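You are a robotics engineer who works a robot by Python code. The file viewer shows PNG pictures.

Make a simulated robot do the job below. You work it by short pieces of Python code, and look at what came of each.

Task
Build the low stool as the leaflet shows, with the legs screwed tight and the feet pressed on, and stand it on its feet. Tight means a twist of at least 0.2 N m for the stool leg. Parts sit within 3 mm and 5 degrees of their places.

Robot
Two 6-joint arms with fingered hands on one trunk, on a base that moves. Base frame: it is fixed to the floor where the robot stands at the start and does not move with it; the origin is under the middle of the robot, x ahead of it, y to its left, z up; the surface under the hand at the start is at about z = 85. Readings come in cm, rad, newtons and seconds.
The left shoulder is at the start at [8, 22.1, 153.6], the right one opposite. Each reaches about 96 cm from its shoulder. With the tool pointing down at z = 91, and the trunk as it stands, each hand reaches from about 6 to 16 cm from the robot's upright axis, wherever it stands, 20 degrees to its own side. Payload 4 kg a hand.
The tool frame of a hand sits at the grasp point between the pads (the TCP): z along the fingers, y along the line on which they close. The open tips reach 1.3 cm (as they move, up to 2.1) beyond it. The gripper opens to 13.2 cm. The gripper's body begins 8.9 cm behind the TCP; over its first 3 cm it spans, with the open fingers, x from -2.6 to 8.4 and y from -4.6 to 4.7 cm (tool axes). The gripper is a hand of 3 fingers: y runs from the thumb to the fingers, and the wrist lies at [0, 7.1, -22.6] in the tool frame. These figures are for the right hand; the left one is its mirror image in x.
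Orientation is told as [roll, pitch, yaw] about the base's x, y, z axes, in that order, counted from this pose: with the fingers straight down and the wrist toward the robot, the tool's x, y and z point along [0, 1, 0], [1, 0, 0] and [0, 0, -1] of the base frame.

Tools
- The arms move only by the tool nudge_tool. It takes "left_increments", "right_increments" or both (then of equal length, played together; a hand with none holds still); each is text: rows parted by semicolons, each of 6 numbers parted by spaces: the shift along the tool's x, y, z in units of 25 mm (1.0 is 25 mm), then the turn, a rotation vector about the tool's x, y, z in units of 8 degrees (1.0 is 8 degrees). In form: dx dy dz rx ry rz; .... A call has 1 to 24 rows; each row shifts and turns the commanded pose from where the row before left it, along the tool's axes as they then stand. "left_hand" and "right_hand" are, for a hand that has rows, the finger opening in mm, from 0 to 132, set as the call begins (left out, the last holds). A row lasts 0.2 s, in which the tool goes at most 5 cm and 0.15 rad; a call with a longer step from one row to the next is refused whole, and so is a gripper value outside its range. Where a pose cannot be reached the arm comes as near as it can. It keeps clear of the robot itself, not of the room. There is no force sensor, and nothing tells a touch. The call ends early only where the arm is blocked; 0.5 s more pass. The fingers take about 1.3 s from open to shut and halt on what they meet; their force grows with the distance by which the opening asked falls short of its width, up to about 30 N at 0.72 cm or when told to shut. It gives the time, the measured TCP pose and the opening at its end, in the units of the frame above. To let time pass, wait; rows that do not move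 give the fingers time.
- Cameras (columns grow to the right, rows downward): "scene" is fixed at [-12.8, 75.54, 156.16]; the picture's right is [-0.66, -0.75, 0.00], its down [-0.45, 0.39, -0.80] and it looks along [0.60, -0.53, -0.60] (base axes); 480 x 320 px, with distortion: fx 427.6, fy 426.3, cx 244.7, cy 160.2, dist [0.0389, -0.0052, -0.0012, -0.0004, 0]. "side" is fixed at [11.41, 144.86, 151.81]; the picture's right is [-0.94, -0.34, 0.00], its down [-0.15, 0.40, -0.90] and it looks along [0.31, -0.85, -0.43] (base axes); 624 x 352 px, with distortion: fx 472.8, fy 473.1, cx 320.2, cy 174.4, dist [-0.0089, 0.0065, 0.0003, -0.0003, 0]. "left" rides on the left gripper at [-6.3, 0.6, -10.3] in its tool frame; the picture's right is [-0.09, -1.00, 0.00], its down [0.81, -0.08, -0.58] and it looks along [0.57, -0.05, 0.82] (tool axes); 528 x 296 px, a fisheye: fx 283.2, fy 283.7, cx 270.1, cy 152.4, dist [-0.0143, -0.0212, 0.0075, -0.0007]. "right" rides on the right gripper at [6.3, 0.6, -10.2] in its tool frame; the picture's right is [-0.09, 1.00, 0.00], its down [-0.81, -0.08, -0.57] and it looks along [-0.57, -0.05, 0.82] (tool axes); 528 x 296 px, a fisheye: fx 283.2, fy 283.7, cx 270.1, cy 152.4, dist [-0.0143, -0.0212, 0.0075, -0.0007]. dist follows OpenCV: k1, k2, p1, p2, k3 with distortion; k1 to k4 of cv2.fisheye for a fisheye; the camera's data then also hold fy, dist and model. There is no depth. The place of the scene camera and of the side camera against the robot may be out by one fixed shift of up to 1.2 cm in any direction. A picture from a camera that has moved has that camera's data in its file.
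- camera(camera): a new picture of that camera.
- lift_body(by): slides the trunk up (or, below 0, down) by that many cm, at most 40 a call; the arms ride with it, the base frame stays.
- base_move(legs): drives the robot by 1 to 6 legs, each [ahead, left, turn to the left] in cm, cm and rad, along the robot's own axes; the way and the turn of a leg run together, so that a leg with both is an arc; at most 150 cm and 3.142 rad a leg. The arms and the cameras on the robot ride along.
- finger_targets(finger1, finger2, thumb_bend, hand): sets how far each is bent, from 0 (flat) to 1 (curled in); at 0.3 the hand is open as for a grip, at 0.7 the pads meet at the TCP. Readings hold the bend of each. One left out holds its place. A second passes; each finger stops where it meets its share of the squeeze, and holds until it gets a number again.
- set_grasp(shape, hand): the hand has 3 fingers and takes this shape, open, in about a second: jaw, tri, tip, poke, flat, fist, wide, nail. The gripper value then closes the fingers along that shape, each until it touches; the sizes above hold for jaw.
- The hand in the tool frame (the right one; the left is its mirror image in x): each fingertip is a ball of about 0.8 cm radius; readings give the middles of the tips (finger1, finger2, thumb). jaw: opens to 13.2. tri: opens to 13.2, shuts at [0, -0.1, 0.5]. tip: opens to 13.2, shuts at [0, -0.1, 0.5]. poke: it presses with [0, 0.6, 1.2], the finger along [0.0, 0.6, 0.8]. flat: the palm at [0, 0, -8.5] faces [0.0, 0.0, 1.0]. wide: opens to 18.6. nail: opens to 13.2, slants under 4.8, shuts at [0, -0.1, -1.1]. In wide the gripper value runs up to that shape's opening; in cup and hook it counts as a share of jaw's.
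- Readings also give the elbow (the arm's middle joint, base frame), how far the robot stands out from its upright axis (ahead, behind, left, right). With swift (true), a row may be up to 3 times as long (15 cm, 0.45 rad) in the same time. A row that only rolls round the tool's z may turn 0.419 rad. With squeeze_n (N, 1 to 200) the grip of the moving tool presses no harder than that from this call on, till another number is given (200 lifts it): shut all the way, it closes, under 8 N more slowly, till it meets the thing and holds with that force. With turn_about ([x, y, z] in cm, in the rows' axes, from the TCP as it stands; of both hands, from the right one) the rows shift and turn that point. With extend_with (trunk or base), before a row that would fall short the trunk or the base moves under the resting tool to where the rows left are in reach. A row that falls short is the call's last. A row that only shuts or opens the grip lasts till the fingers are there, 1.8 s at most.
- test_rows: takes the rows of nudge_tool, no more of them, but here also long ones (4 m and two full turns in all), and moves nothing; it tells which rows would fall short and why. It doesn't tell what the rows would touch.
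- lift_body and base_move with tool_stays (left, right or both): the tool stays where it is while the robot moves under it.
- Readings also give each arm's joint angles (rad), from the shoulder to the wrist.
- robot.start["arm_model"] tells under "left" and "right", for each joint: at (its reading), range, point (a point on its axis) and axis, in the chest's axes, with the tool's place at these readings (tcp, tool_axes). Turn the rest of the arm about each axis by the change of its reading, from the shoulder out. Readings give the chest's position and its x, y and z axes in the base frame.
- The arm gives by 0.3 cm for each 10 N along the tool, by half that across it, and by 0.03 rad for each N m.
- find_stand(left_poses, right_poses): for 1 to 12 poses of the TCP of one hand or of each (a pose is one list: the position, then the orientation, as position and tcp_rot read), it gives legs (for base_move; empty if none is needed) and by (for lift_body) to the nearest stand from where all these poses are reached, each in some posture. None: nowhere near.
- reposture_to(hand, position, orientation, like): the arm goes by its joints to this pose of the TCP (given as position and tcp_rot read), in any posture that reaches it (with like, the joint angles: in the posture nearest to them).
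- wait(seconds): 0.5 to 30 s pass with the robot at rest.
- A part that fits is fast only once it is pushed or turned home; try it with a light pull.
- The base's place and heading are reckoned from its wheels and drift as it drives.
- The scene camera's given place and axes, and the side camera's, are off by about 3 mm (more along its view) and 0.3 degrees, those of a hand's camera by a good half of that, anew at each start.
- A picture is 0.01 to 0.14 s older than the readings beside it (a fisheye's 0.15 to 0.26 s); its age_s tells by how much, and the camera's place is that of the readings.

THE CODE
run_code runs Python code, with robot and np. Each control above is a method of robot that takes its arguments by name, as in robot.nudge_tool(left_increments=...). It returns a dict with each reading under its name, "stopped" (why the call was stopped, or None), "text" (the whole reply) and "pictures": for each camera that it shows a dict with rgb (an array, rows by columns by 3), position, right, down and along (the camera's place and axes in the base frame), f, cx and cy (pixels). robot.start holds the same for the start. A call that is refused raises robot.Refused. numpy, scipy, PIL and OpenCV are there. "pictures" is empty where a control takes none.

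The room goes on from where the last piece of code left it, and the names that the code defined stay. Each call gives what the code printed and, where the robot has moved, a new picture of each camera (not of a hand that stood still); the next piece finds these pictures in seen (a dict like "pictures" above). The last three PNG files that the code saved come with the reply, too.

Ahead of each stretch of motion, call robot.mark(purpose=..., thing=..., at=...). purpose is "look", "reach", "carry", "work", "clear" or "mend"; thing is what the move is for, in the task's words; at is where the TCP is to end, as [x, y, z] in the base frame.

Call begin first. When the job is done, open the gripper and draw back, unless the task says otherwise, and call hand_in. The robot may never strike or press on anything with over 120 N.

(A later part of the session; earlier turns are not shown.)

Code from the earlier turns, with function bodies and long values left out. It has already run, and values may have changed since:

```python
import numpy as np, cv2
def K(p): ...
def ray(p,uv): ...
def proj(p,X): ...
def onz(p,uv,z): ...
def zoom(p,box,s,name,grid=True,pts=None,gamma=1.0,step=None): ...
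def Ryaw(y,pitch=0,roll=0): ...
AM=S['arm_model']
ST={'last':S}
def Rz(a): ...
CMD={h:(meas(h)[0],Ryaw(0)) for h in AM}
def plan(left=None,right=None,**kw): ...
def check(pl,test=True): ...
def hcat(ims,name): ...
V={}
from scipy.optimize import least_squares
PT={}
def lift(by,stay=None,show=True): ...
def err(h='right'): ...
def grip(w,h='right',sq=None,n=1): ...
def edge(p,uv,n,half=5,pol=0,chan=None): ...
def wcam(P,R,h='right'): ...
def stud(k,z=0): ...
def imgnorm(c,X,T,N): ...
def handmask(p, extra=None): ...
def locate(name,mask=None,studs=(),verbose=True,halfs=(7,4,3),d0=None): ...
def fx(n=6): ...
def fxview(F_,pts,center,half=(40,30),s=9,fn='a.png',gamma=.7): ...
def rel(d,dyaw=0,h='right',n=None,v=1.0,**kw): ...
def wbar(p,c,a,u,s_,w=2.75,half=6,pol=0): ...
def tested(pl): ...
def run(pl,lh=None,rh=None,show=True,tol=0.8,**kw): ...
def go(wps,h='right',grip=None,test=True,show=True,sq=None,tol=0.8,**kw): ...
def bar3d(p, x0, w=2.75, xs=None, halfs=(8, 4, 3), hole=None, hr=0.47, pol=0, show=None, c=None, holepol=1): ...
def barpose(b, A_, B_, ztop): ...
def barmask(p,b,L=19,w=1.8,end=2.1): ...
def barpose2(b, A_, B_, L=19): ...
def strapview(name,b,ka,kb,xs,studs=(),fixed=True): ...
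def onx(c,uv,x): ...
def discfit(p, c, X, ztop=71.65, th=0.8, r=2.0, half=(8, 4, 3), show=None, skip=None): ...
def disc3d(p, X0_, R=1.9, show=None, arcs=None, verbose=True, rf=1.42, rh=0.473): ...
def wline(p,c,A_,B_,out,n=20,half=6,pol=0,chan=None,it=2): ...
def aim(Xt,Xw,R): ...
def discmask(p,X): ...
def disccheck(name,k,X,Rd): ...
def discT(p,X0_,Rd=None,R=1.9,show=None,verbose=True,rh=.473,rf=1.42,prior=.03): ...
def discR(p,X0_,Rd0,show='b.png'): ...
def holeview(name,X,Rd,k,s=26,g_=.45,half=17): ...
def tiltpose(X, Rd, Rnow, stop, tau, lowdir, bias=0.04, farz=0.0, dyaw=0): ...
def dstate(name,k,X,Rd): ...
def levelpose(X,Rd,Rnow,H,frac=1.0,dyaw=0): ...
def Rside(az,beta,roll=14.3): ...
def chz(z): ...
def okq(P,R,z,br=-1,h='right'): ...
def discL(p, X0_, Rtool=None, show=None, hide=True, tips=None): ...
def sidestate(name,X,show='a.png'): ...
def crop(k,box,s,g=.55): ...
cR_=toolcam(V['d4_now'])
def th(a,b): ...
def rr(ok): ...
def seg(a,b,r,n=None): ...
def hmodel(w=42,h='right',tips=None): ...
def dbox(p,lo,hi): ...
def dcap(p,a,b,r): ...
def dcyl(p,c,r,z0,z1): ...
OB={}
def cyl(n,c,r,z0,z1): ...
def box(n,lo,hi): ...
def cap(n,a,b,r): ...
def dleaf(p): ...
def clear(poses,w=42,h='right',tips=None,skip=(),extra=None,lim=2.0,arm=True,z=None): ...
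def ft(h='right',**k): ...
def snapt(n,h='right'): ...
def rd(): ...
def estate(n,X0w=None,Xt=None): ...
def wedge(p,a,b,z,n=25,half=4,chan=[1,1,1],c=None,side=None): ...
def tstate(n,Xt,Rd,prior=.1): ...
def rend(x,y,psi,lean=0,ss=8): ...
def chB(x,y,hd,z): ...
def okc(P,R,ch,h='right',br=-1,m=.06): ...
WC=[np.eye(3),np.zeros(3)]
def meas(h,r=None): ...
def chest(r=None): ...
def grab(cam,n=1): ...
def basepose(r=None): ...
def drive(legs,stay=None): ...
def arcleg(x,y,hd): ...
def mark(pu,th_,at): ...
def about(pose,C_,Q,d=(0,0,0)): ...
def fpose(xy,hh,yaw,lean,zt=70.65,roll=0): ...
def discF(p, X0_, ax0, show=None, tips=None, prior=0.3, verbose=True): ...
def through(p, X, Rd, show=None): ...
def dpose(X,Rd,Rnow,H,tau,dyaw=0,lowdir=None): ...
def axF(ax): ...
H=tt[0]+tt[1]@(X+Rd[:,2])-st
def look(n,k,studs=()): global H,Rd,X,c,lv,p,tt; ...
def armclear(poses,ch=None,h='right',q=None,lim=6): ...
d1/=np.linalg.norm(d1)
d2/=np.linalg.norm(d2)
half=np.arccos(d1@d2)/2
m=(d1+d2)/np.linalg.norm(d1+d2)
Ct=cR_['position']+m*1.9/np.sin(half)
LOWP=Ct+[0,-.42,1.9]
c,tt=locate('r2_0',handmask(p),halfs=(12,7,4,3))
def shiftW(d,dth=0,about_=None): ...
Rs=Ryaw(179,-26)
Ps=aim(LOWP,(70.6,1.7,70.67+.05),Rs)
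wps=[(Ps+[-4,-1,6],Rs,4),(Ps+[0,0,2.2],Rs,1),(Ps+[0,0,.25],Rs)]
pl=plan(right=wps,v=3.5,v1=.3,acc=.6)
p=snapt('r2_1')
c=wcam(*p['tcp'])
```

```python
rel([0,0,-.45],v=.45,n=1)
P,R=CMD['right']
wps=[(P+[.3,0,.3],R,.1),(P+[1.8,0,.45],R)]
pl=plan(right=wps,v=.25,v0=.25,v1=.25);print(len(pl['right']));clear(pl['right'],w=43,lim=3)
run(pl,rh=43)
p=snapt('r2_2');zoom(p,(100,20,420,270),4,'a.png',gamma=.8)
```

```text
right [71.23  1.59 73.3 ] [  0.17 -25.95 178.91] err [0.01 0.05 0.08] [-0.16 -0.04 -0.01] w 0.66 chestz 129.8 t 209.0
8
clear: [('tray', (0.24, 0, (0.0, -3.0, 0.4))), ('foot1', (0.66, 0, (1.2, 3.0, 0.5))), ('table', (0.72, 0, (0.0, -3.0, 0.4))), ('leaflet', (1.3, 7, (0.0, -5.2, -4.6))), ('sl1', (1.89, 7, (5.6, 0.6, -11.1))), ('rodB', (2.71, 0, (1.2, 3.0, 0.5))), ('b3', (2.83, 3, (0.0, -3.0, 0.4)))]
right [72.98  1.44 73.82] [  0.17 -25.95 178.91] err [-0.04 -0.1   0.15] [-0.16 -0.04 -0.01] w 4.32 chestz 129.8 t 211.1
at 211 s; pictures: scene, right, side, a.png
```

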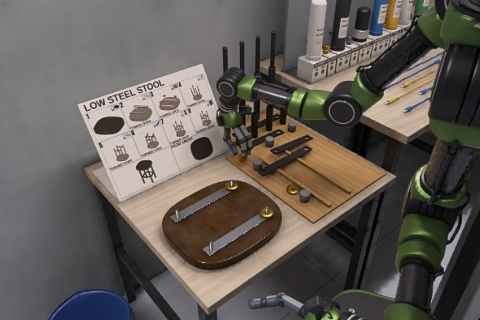

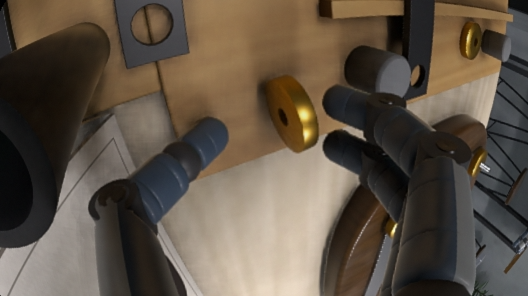

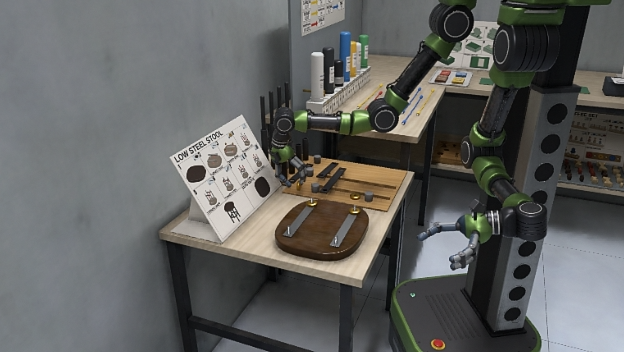

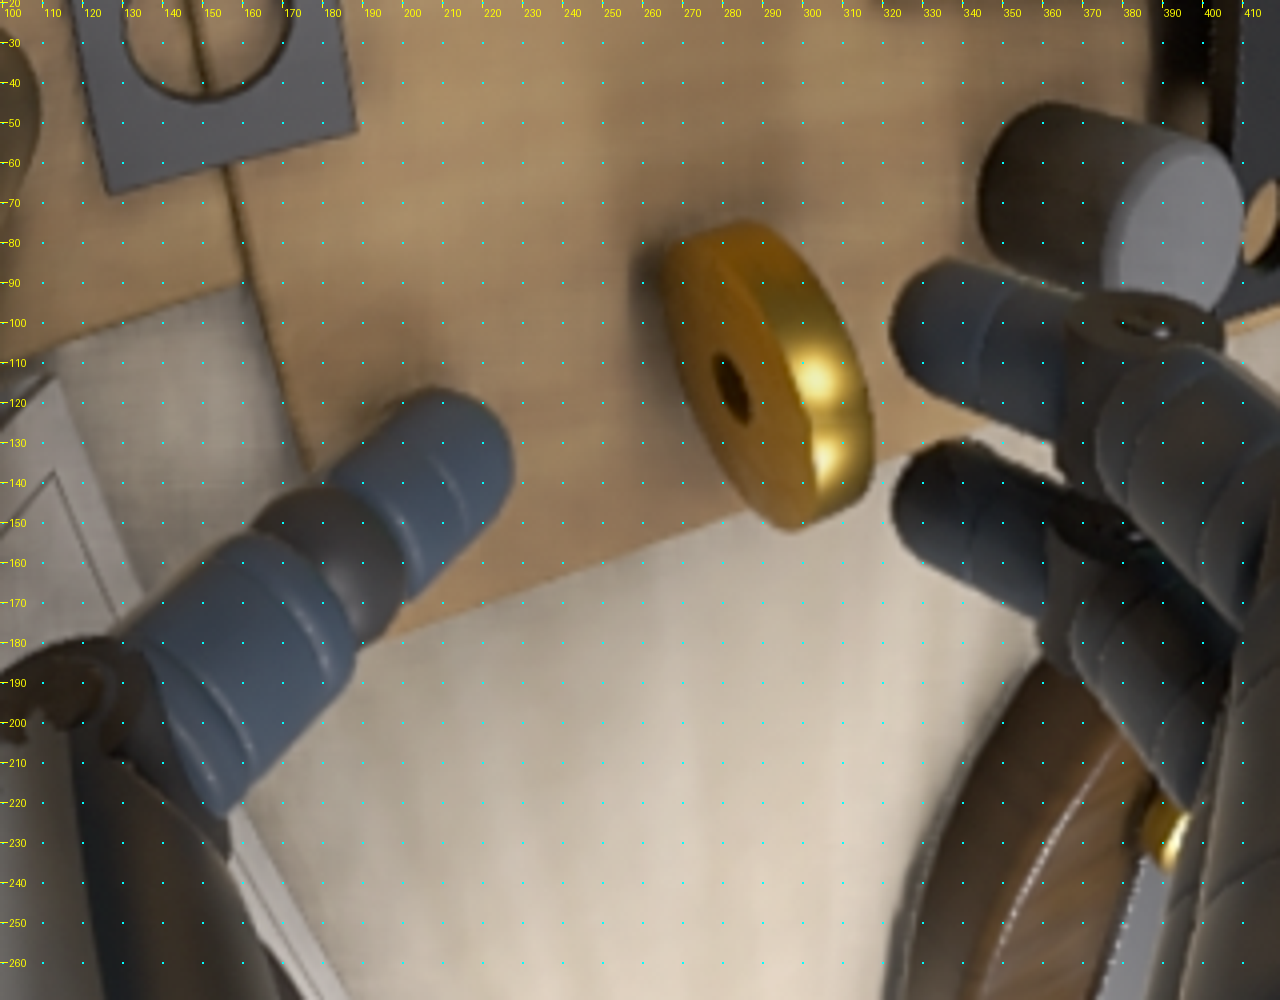

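```python
P,R=p['tcp'];c=wcam(P,R)
p=snapt('r2_2b');Xs,Fs=discF(p,R.T@(np.array([70.6,1.7,72.57])-P),R.T@[1,0,0],'a.png',prior=.2) if False else (None,None)
def standfit(p,C0,psi0):
    c=wcam(*p['tcp']);a_=np.radians(np.arange(0,360,6.));x=np.r_[C0,psi0,0]
    im=p['f32'];q=dict(p);q['f32']=np.dstack([(im[...,0]+im[...,1]-2*im[...,2])/(im.sum(2)+30)*100]*3)
    def model(x):
        n=np.array([np.cos(x[3])*np.cos(x[4]),np.sin(x[3])*np.cos(x[4]),np.sin(x[4])]);u=np.cross([0,0,1],n);u/=np.linalg.norm(u);w=np.cross(n,u);N=np.outer(np.cos(a_),u)+np.outer(np.sin(a_),w)
        far=N@(c['position']-x[:3])>1.9;return x[:3]+1.9*N-np.where(far,.8,0)[:,None]*n,np.cross(n,N),N,x[:3]
    for h in (8,5,3):
        M,T,N,_=model(x);a,nn=imgnorm(c,M,T,N);cen=a.mean(0);nn=nn*np.sign(((a-cen)*nn).sum(1))[:,None]
        e=[edge(q,a[i],nn[i],h,1,chan=[-1,0,0]) for i in range(len(a))];uv=np.array([y[0] for y in e]);k=np.array([y[1] for y in e])>3
        s=least_squares(lambda x:np.r_[(((proj(c,model(x)[0])-uv)*nn).sum(1)/.4)[k],(proj(c,x[:3])-HOLE)/1.,x[4]/.1],x,loss='cauchy');x=s.x
    zoom(p,(240,60,340,165),8,'a.png',pts=np.r_[uv[k],proj(c,model(x)[0])[::3]]);print(x[:3],np.degrees(x[3:]),np.median(np.abs(s.fun)));return x
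HOLE=np.array([282.3,116.5]);C0=onz(c,HOLE,72.57);print(C0)
xs=standfit(p,C0,0.0)
Fq=fx(6);fxview(Fq,None,C0,half=(22,16),s=16,fn='b.png')
```

```text
[71.85  1.48 72.57]
[71.65  1.71 72.2 ] [4.87 0.07] 0.2904850959327288
at 211 s; pictures: a.png, b.png
```

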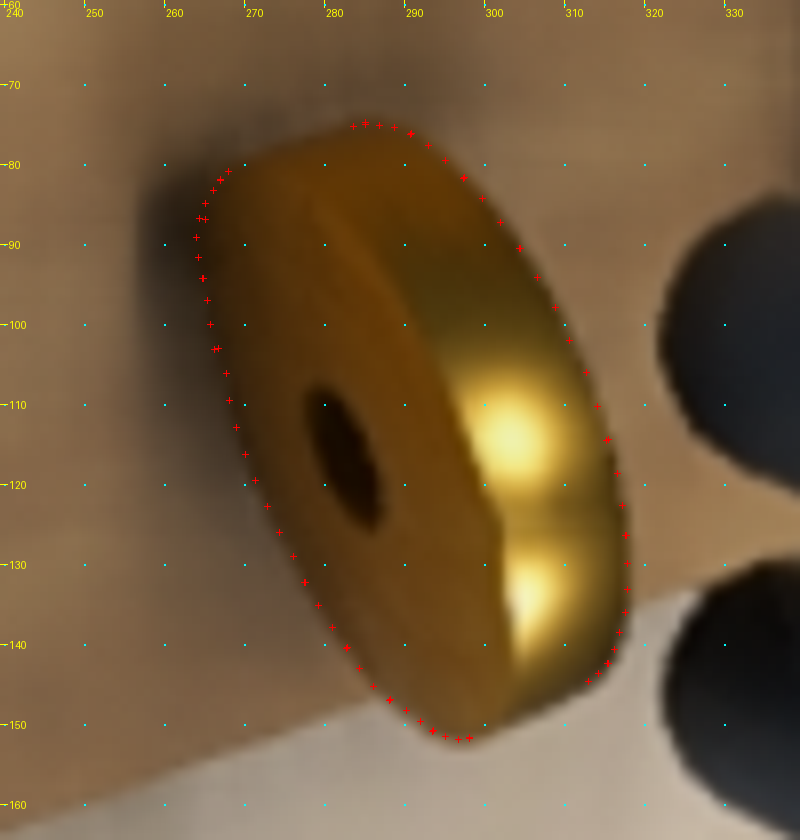

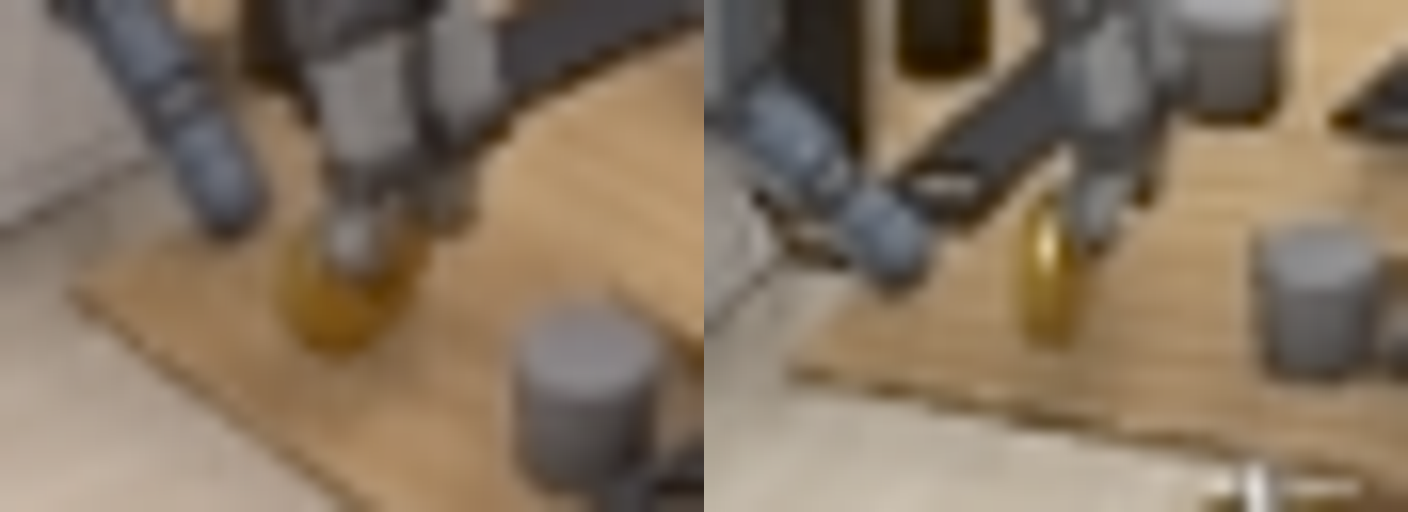

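```python
Ft=np.array([0,2.95,.5]);R1=Ryaw(183,-12);R2=Ryaw(183,-6)
wps=[(aim(Ft,(69.45,1.55,74.4),R1),R1,.3),(aim(Ft,(69.6,1.55,73.7),R2),R2,.3),(aim(Ft,(71.5,1.7,73.6),R2),R2)]
pl=plan(right=wps,v=.7,w=.12,v0=.7,v1=.4);check(pl);clear(pl['right'],w=43,lim=3)
go(wps,v=.7,w=.12,v0=.7,v1=.4)
p=snapt('r2_3');zoom(p,(100,20,420,270),4,'a.png',gamma=.8)
```

```text
right n 6 min margin 0.28 maxstep 0.12 bad [] qend [ 0.04  0.31  0.    1.41 -0.25 -1.19 -2.69]
every row is in reach
right fingertips at the last pose, as now bent (base frame): [[71.8, 0.1, 73.8], [71.7, 2.5, 73.8], [77.6, 1.6, 73.3]]
clear: [('tray', (1.07, 0, (0.0, -3.0, 0.4))), ('foot1', (1.46, 2, (1.2, 3.6, -0.4))), ('table', (1.55, 0, (0.0, -3.0, 0.4))), ('leaflet', (2.12, 5, (0.0, -5.2, -4.6))), ('rodB', (2.59, 2, (1.2, 3.0, 0.5)))]
right [74.33  1.79 73.97] [   0.29   -6.02 -177.01] err [-0.16 -0.06  0.18] [-0.29  0.    0.02] w 4.32 chestz 129.8 t 212.8
at 213 s; pictures: scene, right, side, a.png
```

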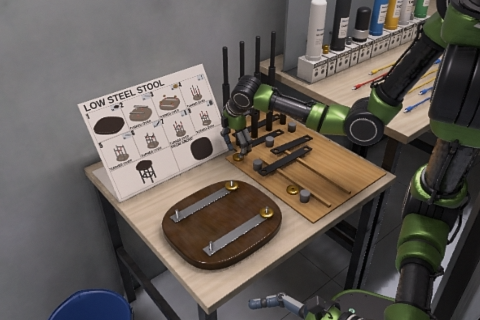

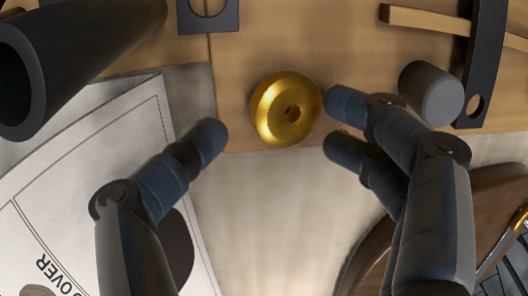

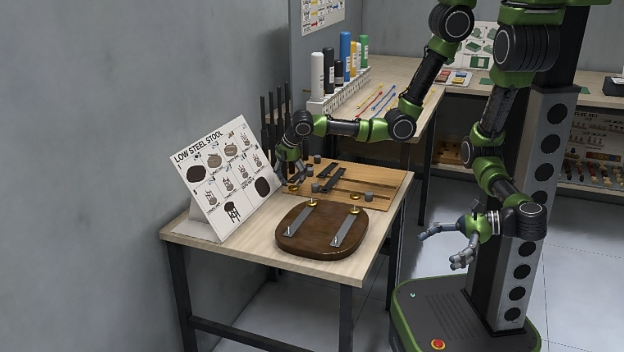

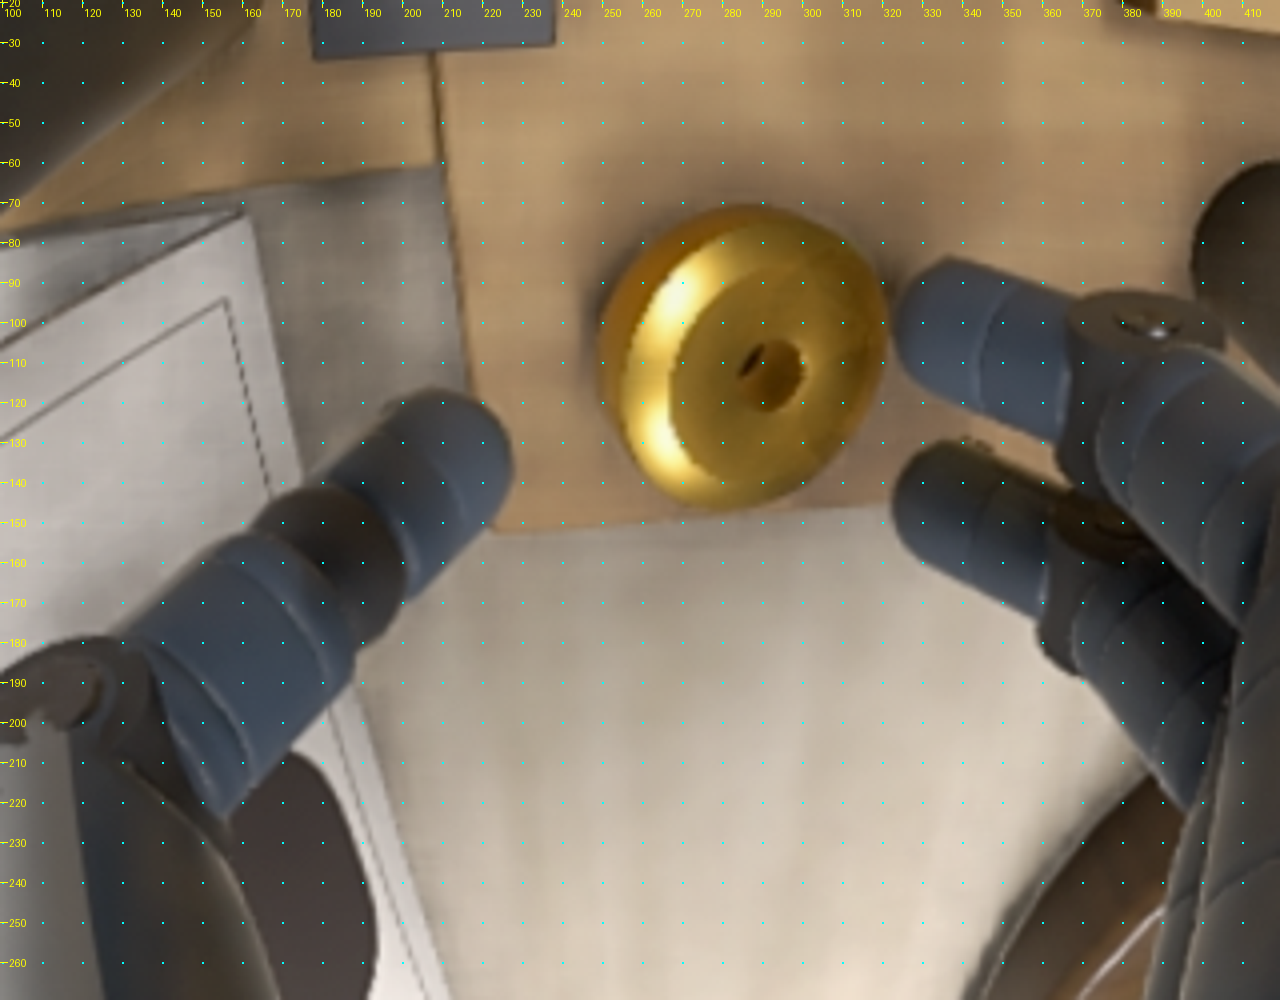

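```python
P,R=p['tcp'];c=wcam(P,R);X=discL(p,R.T@(onz(c,(292,113),71.65)-P),tips=p['tips']);Dw=P+R@X;Dw2=onz(c,(292,113),71.65);print(Dw,Dw2)
CO=onz(c,(222.5,152.5),70.66);print('corner',CO,onz(c,(320,146),70.66),onz(c,(210,65),70.66))
Dw=(Dw+Dw2)/2;cyl('disc4',Dw[:2],1.9,70,71.67)
Rg=Ryaw(121);wps=[(np.r_[Dw[:2],74.0],Ryaw(135),.5),(np.r_[Dw[:2],73.6],Rg,.3),(np.r_[Dw[:2],72.3],Rg)]
pl=plan(right=wps,v=1.2,w=.14,v1=.3);check(pl);clear(pl['right'],w=46,lim=2)
mark('reach','disc',wps[-1][0])
go(wps,v=1.2,w=.14,v1=.3,grip=47)
X=estate('r2_4',Dw)
```

```text
disc in tool [-0.1   0.82  2.09] med 0.71 n 64
[73.29  1.83 71.98] [73.09  2.02 71.65]
corner [76.99  4.69 70.66] [71.21  4.87 70.66] [76.99 -0.57 70.66]
right n 10 min margin 0.35 maxstep 0.15 bad [] qend [-0.07  0.4   0.    1.22 -0.7  -1.64 -1.57]
every row is in reach
right fingertips at the last pose, as now bent (base frame): [[70.9, 3.4, 72.0], [72.9, 4.6, 72.0], [74.9, -1.1, 72.2]]
clear: [('tray', (0.32, 9, (1.2, 3.2, 0.5))), ('disc4', (0.42, 9, (0.0, -3.2, 0.4))), ('b3', (0.69, 9, (0.0, -3.2, 0.4))), ('table', (0.8, 9, (-1.2, 3.2, 0.5))), ('sl1', (1.23, 4, (0.0, -5.2, -4.6)))]
right [73.16  1.97 72.44] [  0.     0.11 121.16] err [-0.03  0.05  0.14] [-0.1  -0.06  0.16] w 4.67 chestz 129.8 t 215.3
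disc in tool [-0.55 -0.52  0.95] med 0.15 n 84
f1 height over tray 1.49 radial 4.04
f2 height over tray 1.52 radial 3.62
th height over tray 1.62 radial 2.71
disc world [73.9   1.81 71.49]
at 215 s; pictures: scene, right, side, a.png
```

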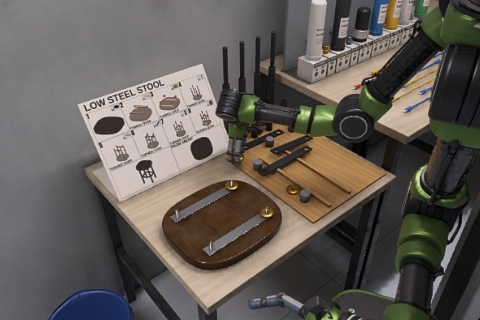

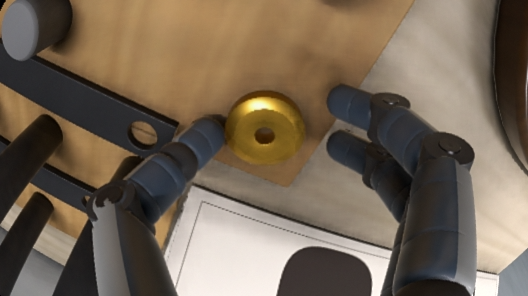

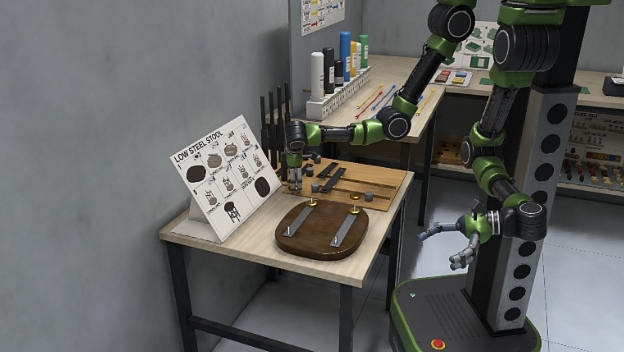

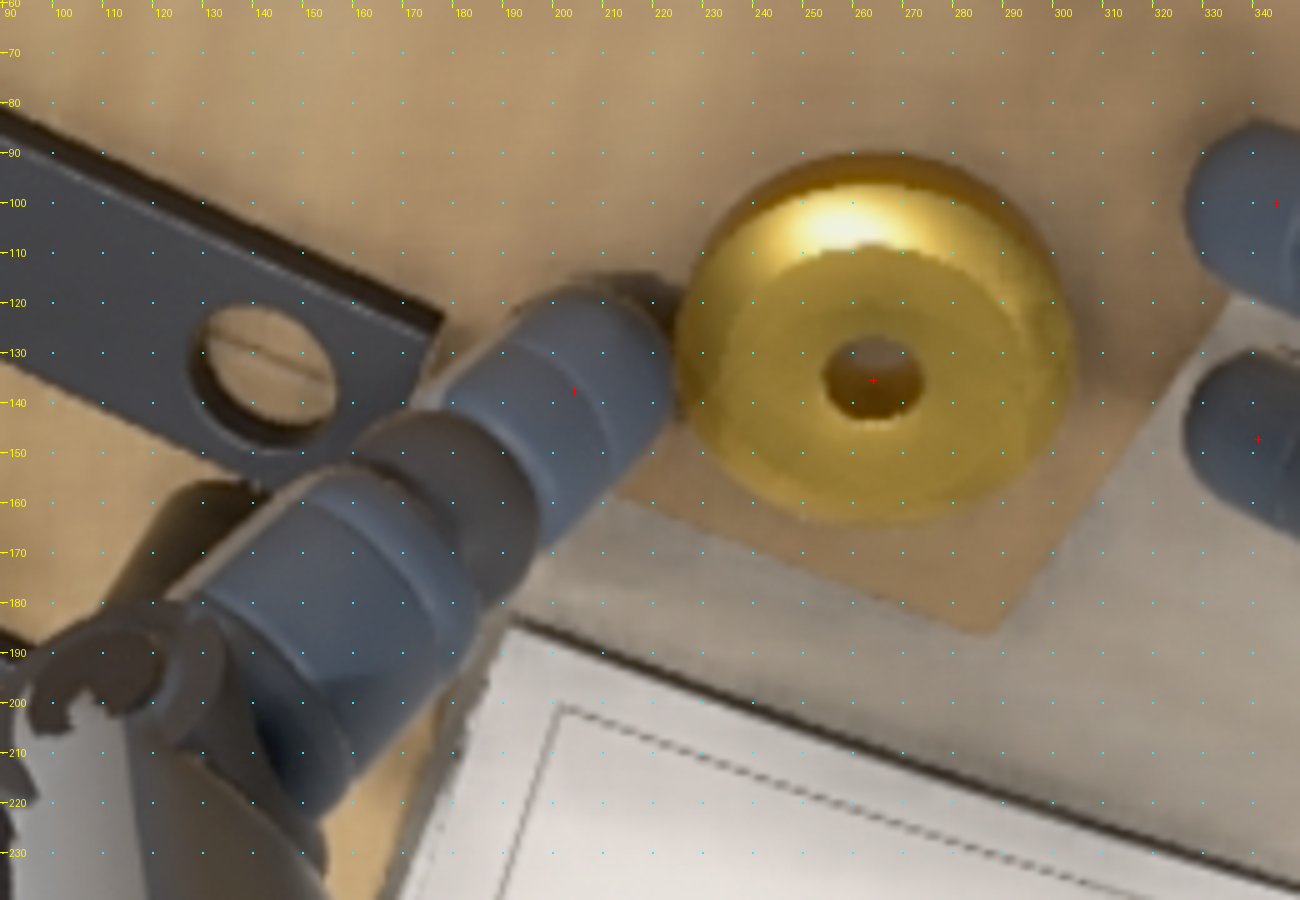

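```python
p=V['r2_4'];P,R=p['tcp'];c=wcam(P,R);Dw=onz(c,(264.2,135.4),71.6);CO=onz(c,(287.5,186.7),70.6);print(Dw,CO,onz(c,(215,158),70.6),onz(c,(335,119),70.6))
e=err('right');go([(np.r_[Dw[:2],72.2]-e*[1,1,1],Rg)],v=.5)
grip(30,sq=5)
mark('work','disc',[CO[0]-.9,CO[1]-.9,72.2])
P,R=meas('right');rel([CO[0]-.88-P[0],CO[1]-.88-P[1],0],v=.6)
X=estate('r2_5',Xt=np.array([0,0,.6]))
```

```text
[73.83  1.87 71.6 ] [76.96  4.81 70.6 ] [76.86  0.32 70.6 ] [71.98  4.85 70.6 ]
right [73.9   1.79 72.17] [  0.     0.11 121.16] err [ 0.03 -0.03  0.11] [-0.1  -0.06  0.16] w 4.67 chestz 129.8 t 216.1
right [73.88  1.78 72.17] [  0.     0.11 121.16] err [ 0.01 -0.04  0.11] [-0.1  -0.06  0.16] w 3.15 chestz 129.8 t 217.5
tips [[1.29, 2.39, 0.54], [-1.13, 2.19, 0.52], [0.03, -2.34, 0.28]] bend [0.61, 0.62, 0.61]
right [76.09  3.98 72.22] [  0.     0.23 121.16] err [0.02 0.01 0.16] [-0.2  -0.12  0.16] w 2.96 chestz 129.84 t 219.3
disc in tool [0.12 0.15 0.7 ] med 0.19 n 66
f1 height over tray 1.21 radial 2.38
f2 height over tray 1.17 radial 2.39
th height over tray 1.32 radial 2.46
disc world [75.91  4.04 71.52]
at 219 s; pictures: scene, right, side, a.png
```

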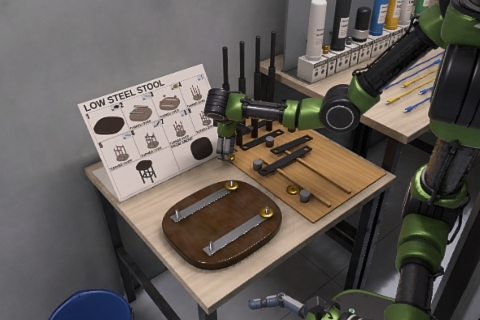

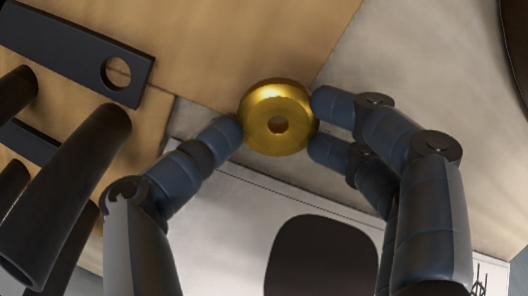

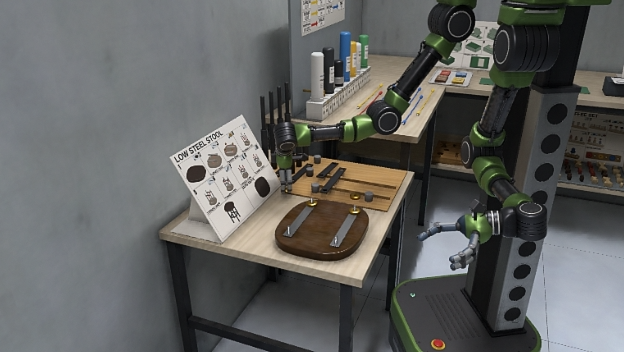

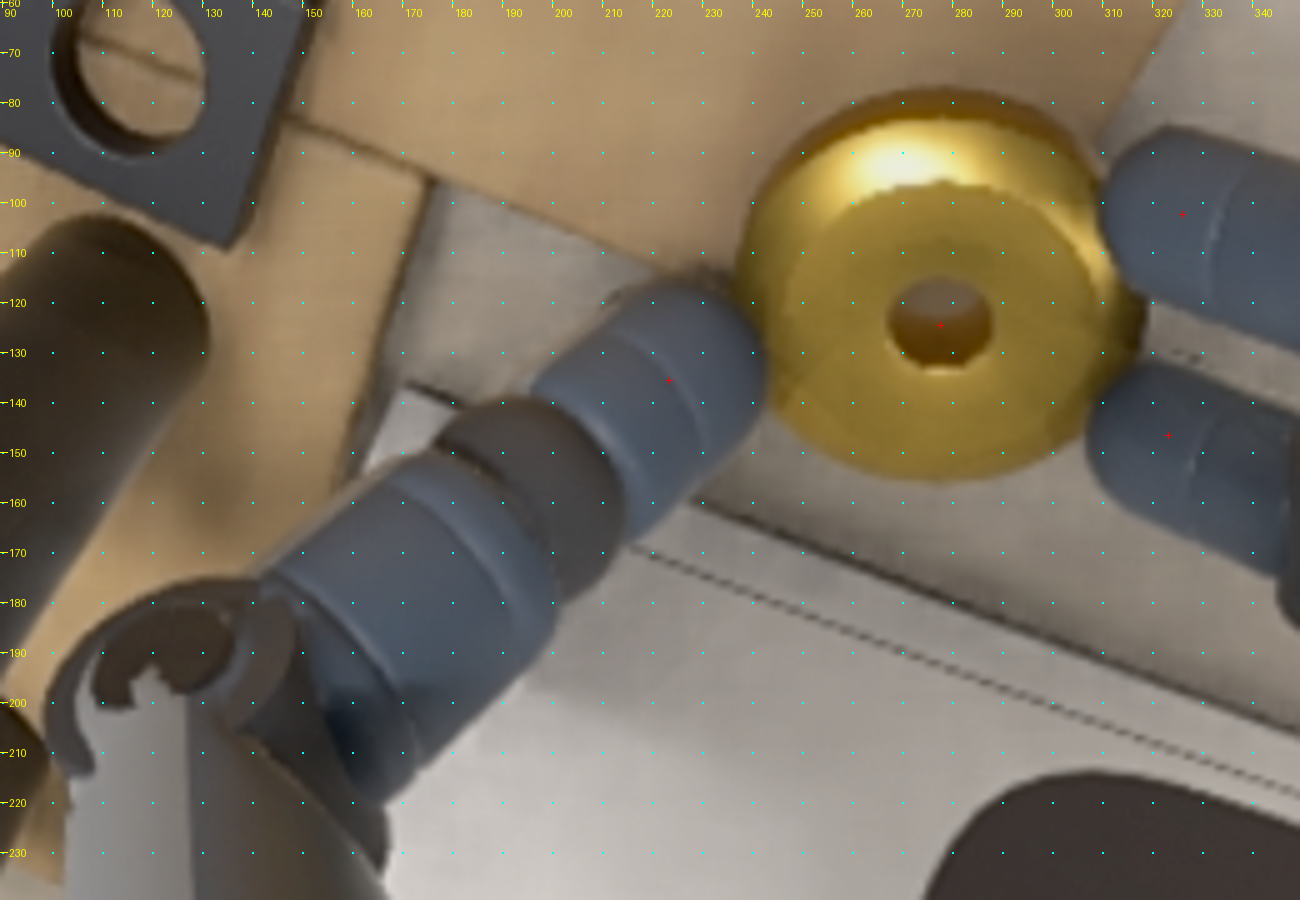

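```python
rel([.17,-.03,0],dyaw=2,v=.4,n=1)
P,R=CMD['right']
pl={'right':[(P,R)]*3+[(P+[0,0,-.25],R),(P+[0,0,-.5],R),(P+[0,0,-.62],R)]}
run(pl,rh=41)
X=estate('r2_6',Xt=np.array([0.1,0.1,.2]))
```

```text
right [76.21  3.95 72.17] [  0.     0.   122.93] err [-0.03  0.01  0.11] [ 0.    0.   -0.07] w 3.13 chestz 129.83 t 220.1
right [76.26  3.85 71.64] [  0.11   0.11 123.05] err [ 0.02 -0.09  0.2 ] [-0.16  0.03  0.05] w 4.09 chestz 129.84 t 222.2
disc in tool [0.13 0.21 0.15] med 0.12 n 80
f1 height over tray 0.71 radial 2.77
f2 height over tray 0.69 radial 2.87
th height over tray 0.80 radial 3.09
disc world [76.04  3.95 71.49]
at 222 s; pictures: scene, right, side, a.png
```

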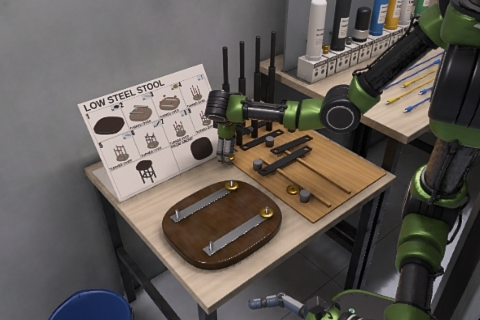

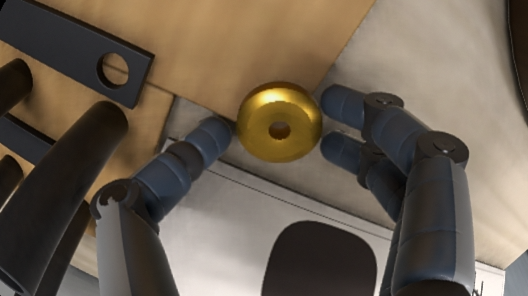

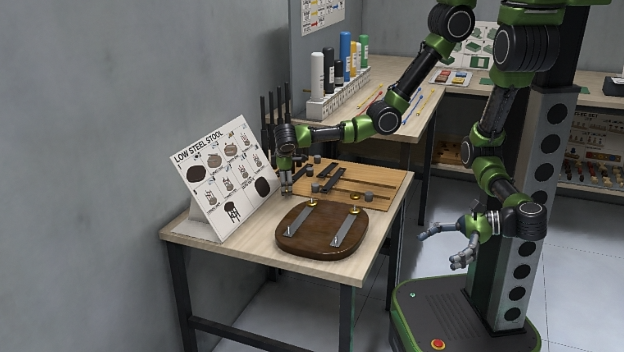

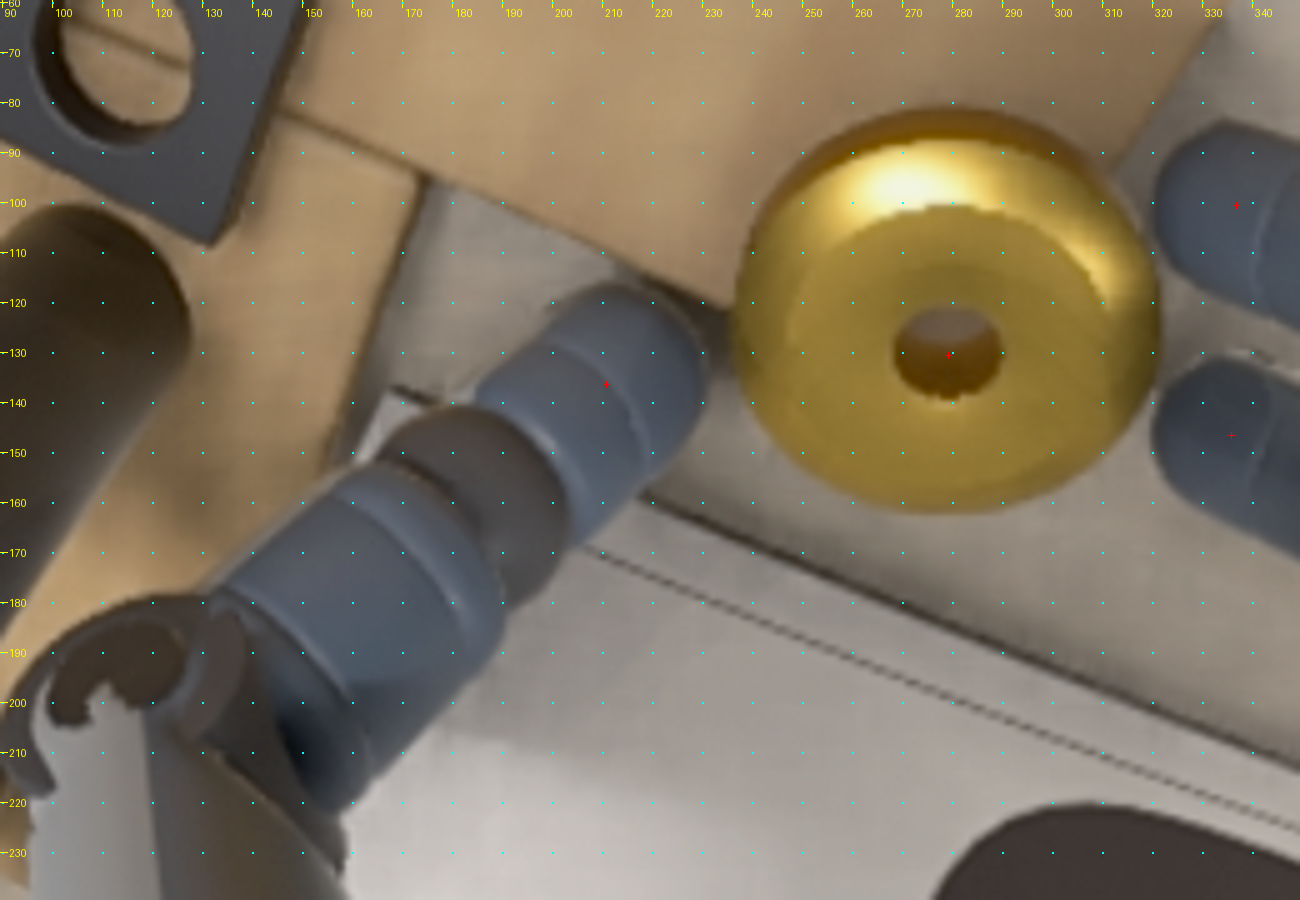

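```python
grip(28,sq=7)
st=stud('FL',3.0);mark('carry','disc',st+[0,0,1.2])
P,R=CMD['right'];go([(P+[0,0,1.0],R,.3),(P+[-1.6,-.8,1.9],R)],v=.6,v0=.3,acc=.2);print(ST['last']['right_fingertips'])
p=snapt('r2_7');X,Rd=discF(p,[0,0.1,.15],[0,0,1],'a.png')
```

```text
right [76.3   3.85 71.69] [  0.06   0.23 123.05] err [ 0.06 -0.09  0.25] [-0.22 -0.08  0.05] w 3.07 chestz 129.84 t 223.4
tips [[1.15, 2.4, 0.47], [-1.16, 2.35, 0.49], [0.04, -2.44, 0.37]] bend [0.6, 0.61, 0.61]
right [74.64  3.1  73.48] [  0.06   0.06 122.99] err [ 0.   -0.03  0.14] [-0.08  0.02 -0.01] w 2.94 chestz 129.84 t 225.0
[[1.07, 2.39, 0.66], [-1.21, 2.12, 0.5], [0.02, -2.29, 0.32]]
disc [0.05 0.19 0.26] axis [-0.02 -0.03  1.  ] med 0.17 n 47/36/19 world [74.49  3.24 73.22] tilt 1.9 low az 152
   tips (over bottom, radial) [(np.float64(0.68), 2.43), (np.float64(0.79), 2.31), (np.float64(0.87), 2.48)]
at 225 s; pictures: scene, right, side, a.png
```

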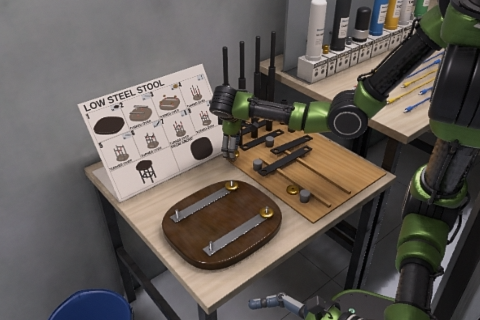

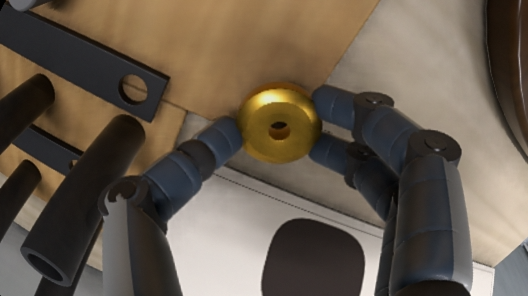

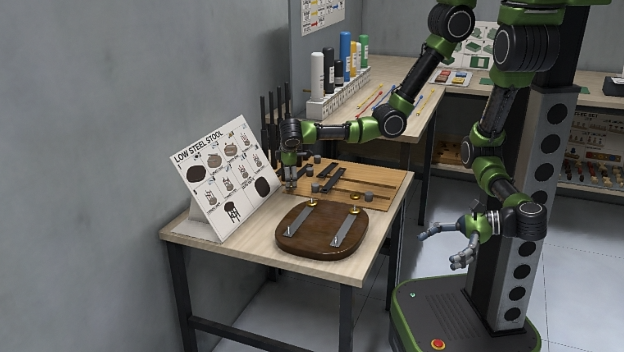

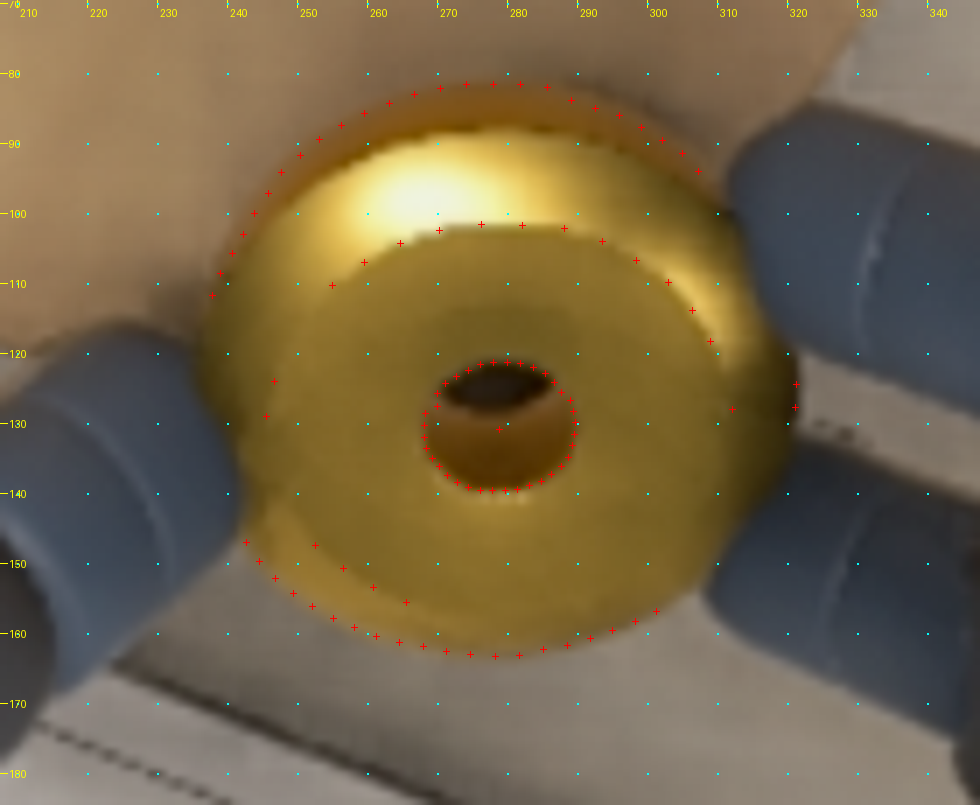

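```python
OB.pop('disc4');P,R=CMD['right']
dsp=[np.r_[X+Rd@[1.4*np.cos(a),1.4*np.sin(a),.5],.55] for a in np.arange(0,6.28,.6)]
Pn,Rn,lv=dpose(X,Rd,R,lambda l:st+l*.3+[0,0,.9],15,68,250)
wps=[(P+[-3,5,5],Rz(10)@R,4),(Pn+[1,-5,1.2],Rz(-6)@Rn,3),(Pn+[0,0,.6],Rn,.4),(Pn,Rn)]
pl=plan(right=wps,v=3,v0=.6,v1=.4,acc=.5);check(pl);clear(pl['right'],w=31,extra=dsp,lim=3)
print(okq(*dpose(X,Rd,Rn,st+[0,0,-1],0)[:2],129.8))
go(wps,v=3,v0=.6,v1=.4,acc=.5)
def look(n,k,studs=()):
    global X,Rd,c,tt,p,H,lv
    p=snapt(n);X,Rd=discF(p,X,Rd[:,2]);c,tt=locate(n,discmask(p,X),studs=studs)
    H=tt[0]+tt[1]@(X+Rd[:,2])-stud(k,3);ax=-(tt[1]@Rd[:,2]);lv=ax*[1,1,0]/np.linalg.norm(ax[:2])
    print('hole-stud',H,'along low %.2f side %.2f'%(H@lv,H@np.cross([0,0,1],lv)),'tilt %.1f low %.0f'%(np.degrees(np.arccos(ax[2])),np.degrees(np.arctan2(lv[1],lv[0]))))
    u=proj(cR_,X).astype(int)
    hcat([holeview(n,X,Rd,k,s=20),zoom(p,(u[0]-120,max(0,u[1]-110),u[0]+120,max(0,u[1]-110)+190),3.6,None,pts=np.r_[p['edges'],proj(c,np.array([stud(k,3),stud(k,.4)]))],grid=False,gamma=.8)],'a.png')
look('r2_8','FL')
```

```text
right n 16 min margin 0.34 maxstep 0.08 bad [] qend [-0.53  0.48  0.    1.22 -0.53 -1.05 -2.11]
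every row is in reach
right fingertips at the last pose, as now bent (base frame): [[59.9, 31.4, 77.1], [59.7, 33.7, 77.7], [64.2, 33.3, 78.1]]
clear: [('stFL', (1.17, 15, (1.2, 1.0, 0.8))), ('tray', (1.9, 0, (0.5, 1.5, 0.8))), ('sl1', (2.28, 0, (0.0, -4.9, -4.4))), ('table', (2.38, 0, (0.5, 1.5, 0.8)))]
[-0.55  0.72  0.    0.81 -0.56 -1.13 -2.14]
right [61.65 33.2  78.16] [ -11.63    6.13 -169.62] err [-0.05 -0.03  0.16] [-0.26 -0.08 -0.24] w 2.9 chestz 129.84 t 229.0
disc [0.03 0.16 0.33] axis [-0.03 -0.01  1.  ] med 0.27 n 49/36/32 world [61.52 33.21 77.81] tilt 14.8 low az -105
   tips (over bottom, radial) [(np.float64(0.79), 2.55), (np.float64(0.8), 2.38), (np.float64(0.92), 2.5)]
loc r2_8 n 24 0 med 0.13 d [ 0.15 -0.07 -0.07] [-0.05 -0.08 -0.01] sd [0.06 0.08 0.05] tool [61.89 33.22 78.11] [ -11.44    6.27 -169.7 ]
hole-stud [ 0.1  -0.24  0.95] along low 0.21 side 0.16 tilt 14.7 low -106
at 229 s; pictures: scene, right, side, a.png
```

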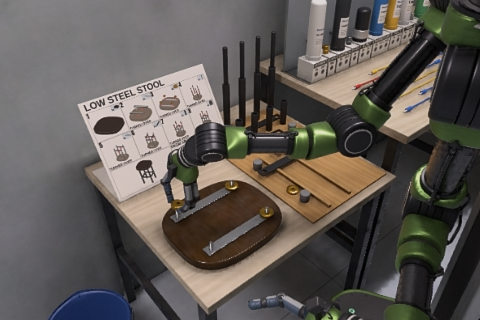

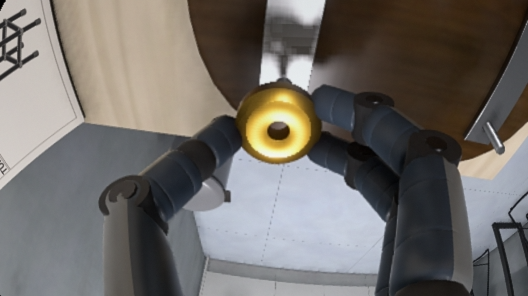

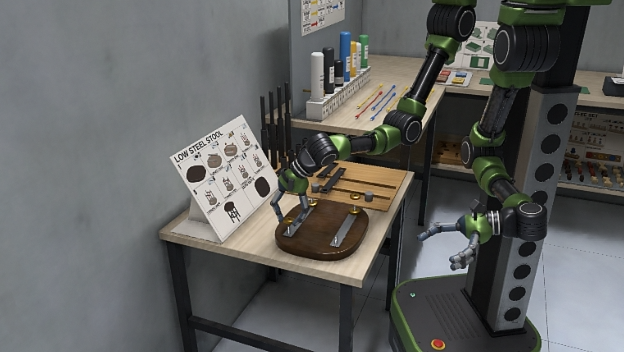

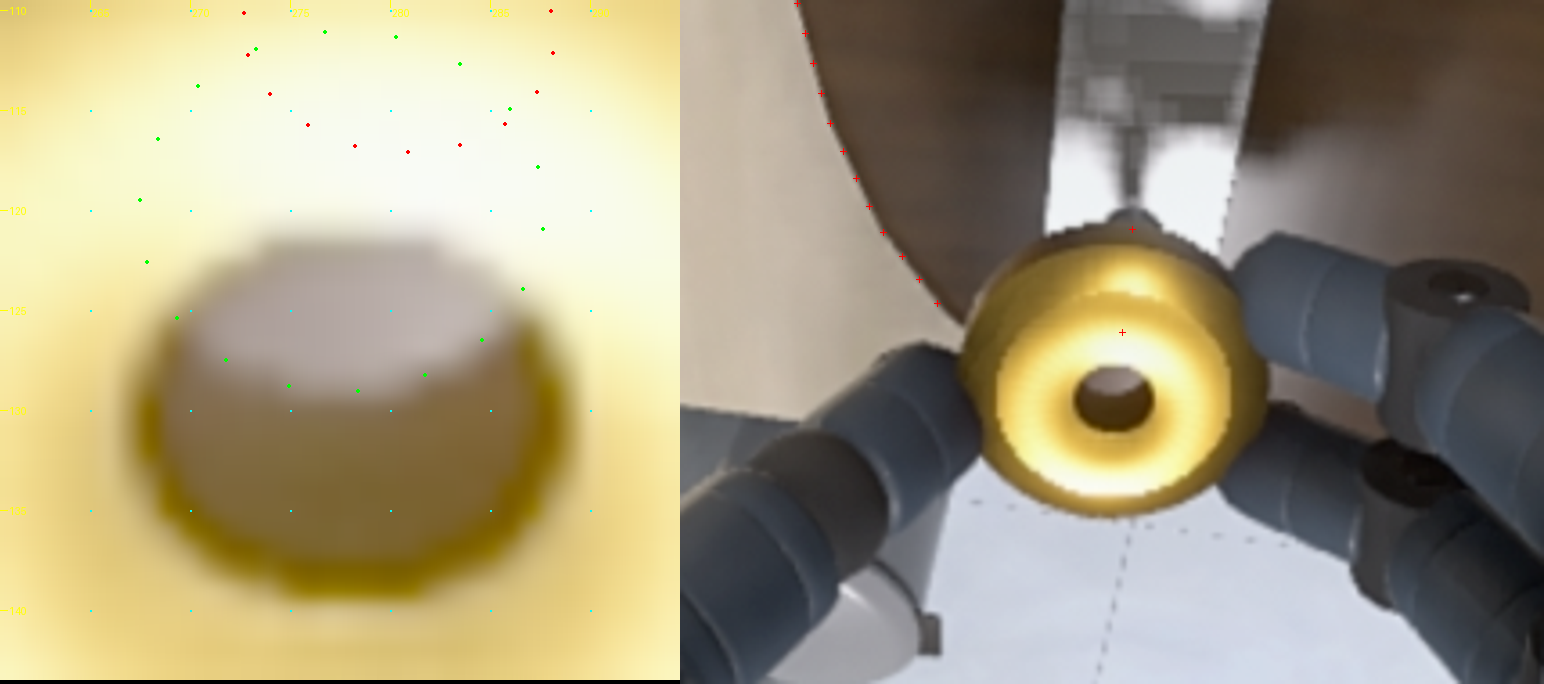

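```python
c,tt=locate('r2_8',discmask(p,X),studs=('NL',));H=tt[0]+tt[1]@(X+Rd[:,2])-st;print(H)
P,R=CMD['right']
wps=[(P-H+lv*.3+[0,0,.3],R,.05),(P-H+lv*.3+[0,0,-.25],R,.05),(P-H-lv*.12+[0,0,-.32],R)]
go(wps,v=.35,v0=.35,v1=.25)
look('r2_9','FL',('NL',))
```

```text
loc r2_8 n 25 4 med 0.12 d [ 0.15 -0.07 -0.07] [-0.05 -0.07 -0.01] sd [0.06 0.06 0.04] tool [61.89 33.22 78.11] [ -11.43    6.26 -169.7 ]
[ 0.1  -0.24  0.95]
right [61.68 33.43 76.88] [ -11.57    6.13 -169.62] err [ 0.04 -0.15  0.15] [-0.32 -0.09 -0.25] w 2.93 chestz 129.84 t 230.4
disc [0.   0.17 0.35] axis [-0.02 -0.01  1.  ] med 0.30 n 49/36/33 world [61.54 33.47 76.52] tilt 14.1 low az -107
   tips (over bottom, radial) [(np.float64(0.8), 2.55), (np.float64(0.87), 2.34), (np.float64(0.94), 2.51)]
loc r2_9 n 24 4 med 0.11 d [ 0.25 -0.01  0.04] [ 0.   -0.1  -0.02] sd [0.05 0.06 0.04] tool [61.79 33.31 76.97] [ -11.44    6.17 -169.65]
hole-stud [-0.02 -0.14 -0.21] along low 0.14 side 0.03 tilt 14.0 low -107
at 230 s; pictures: scene, right, side, a.png
```

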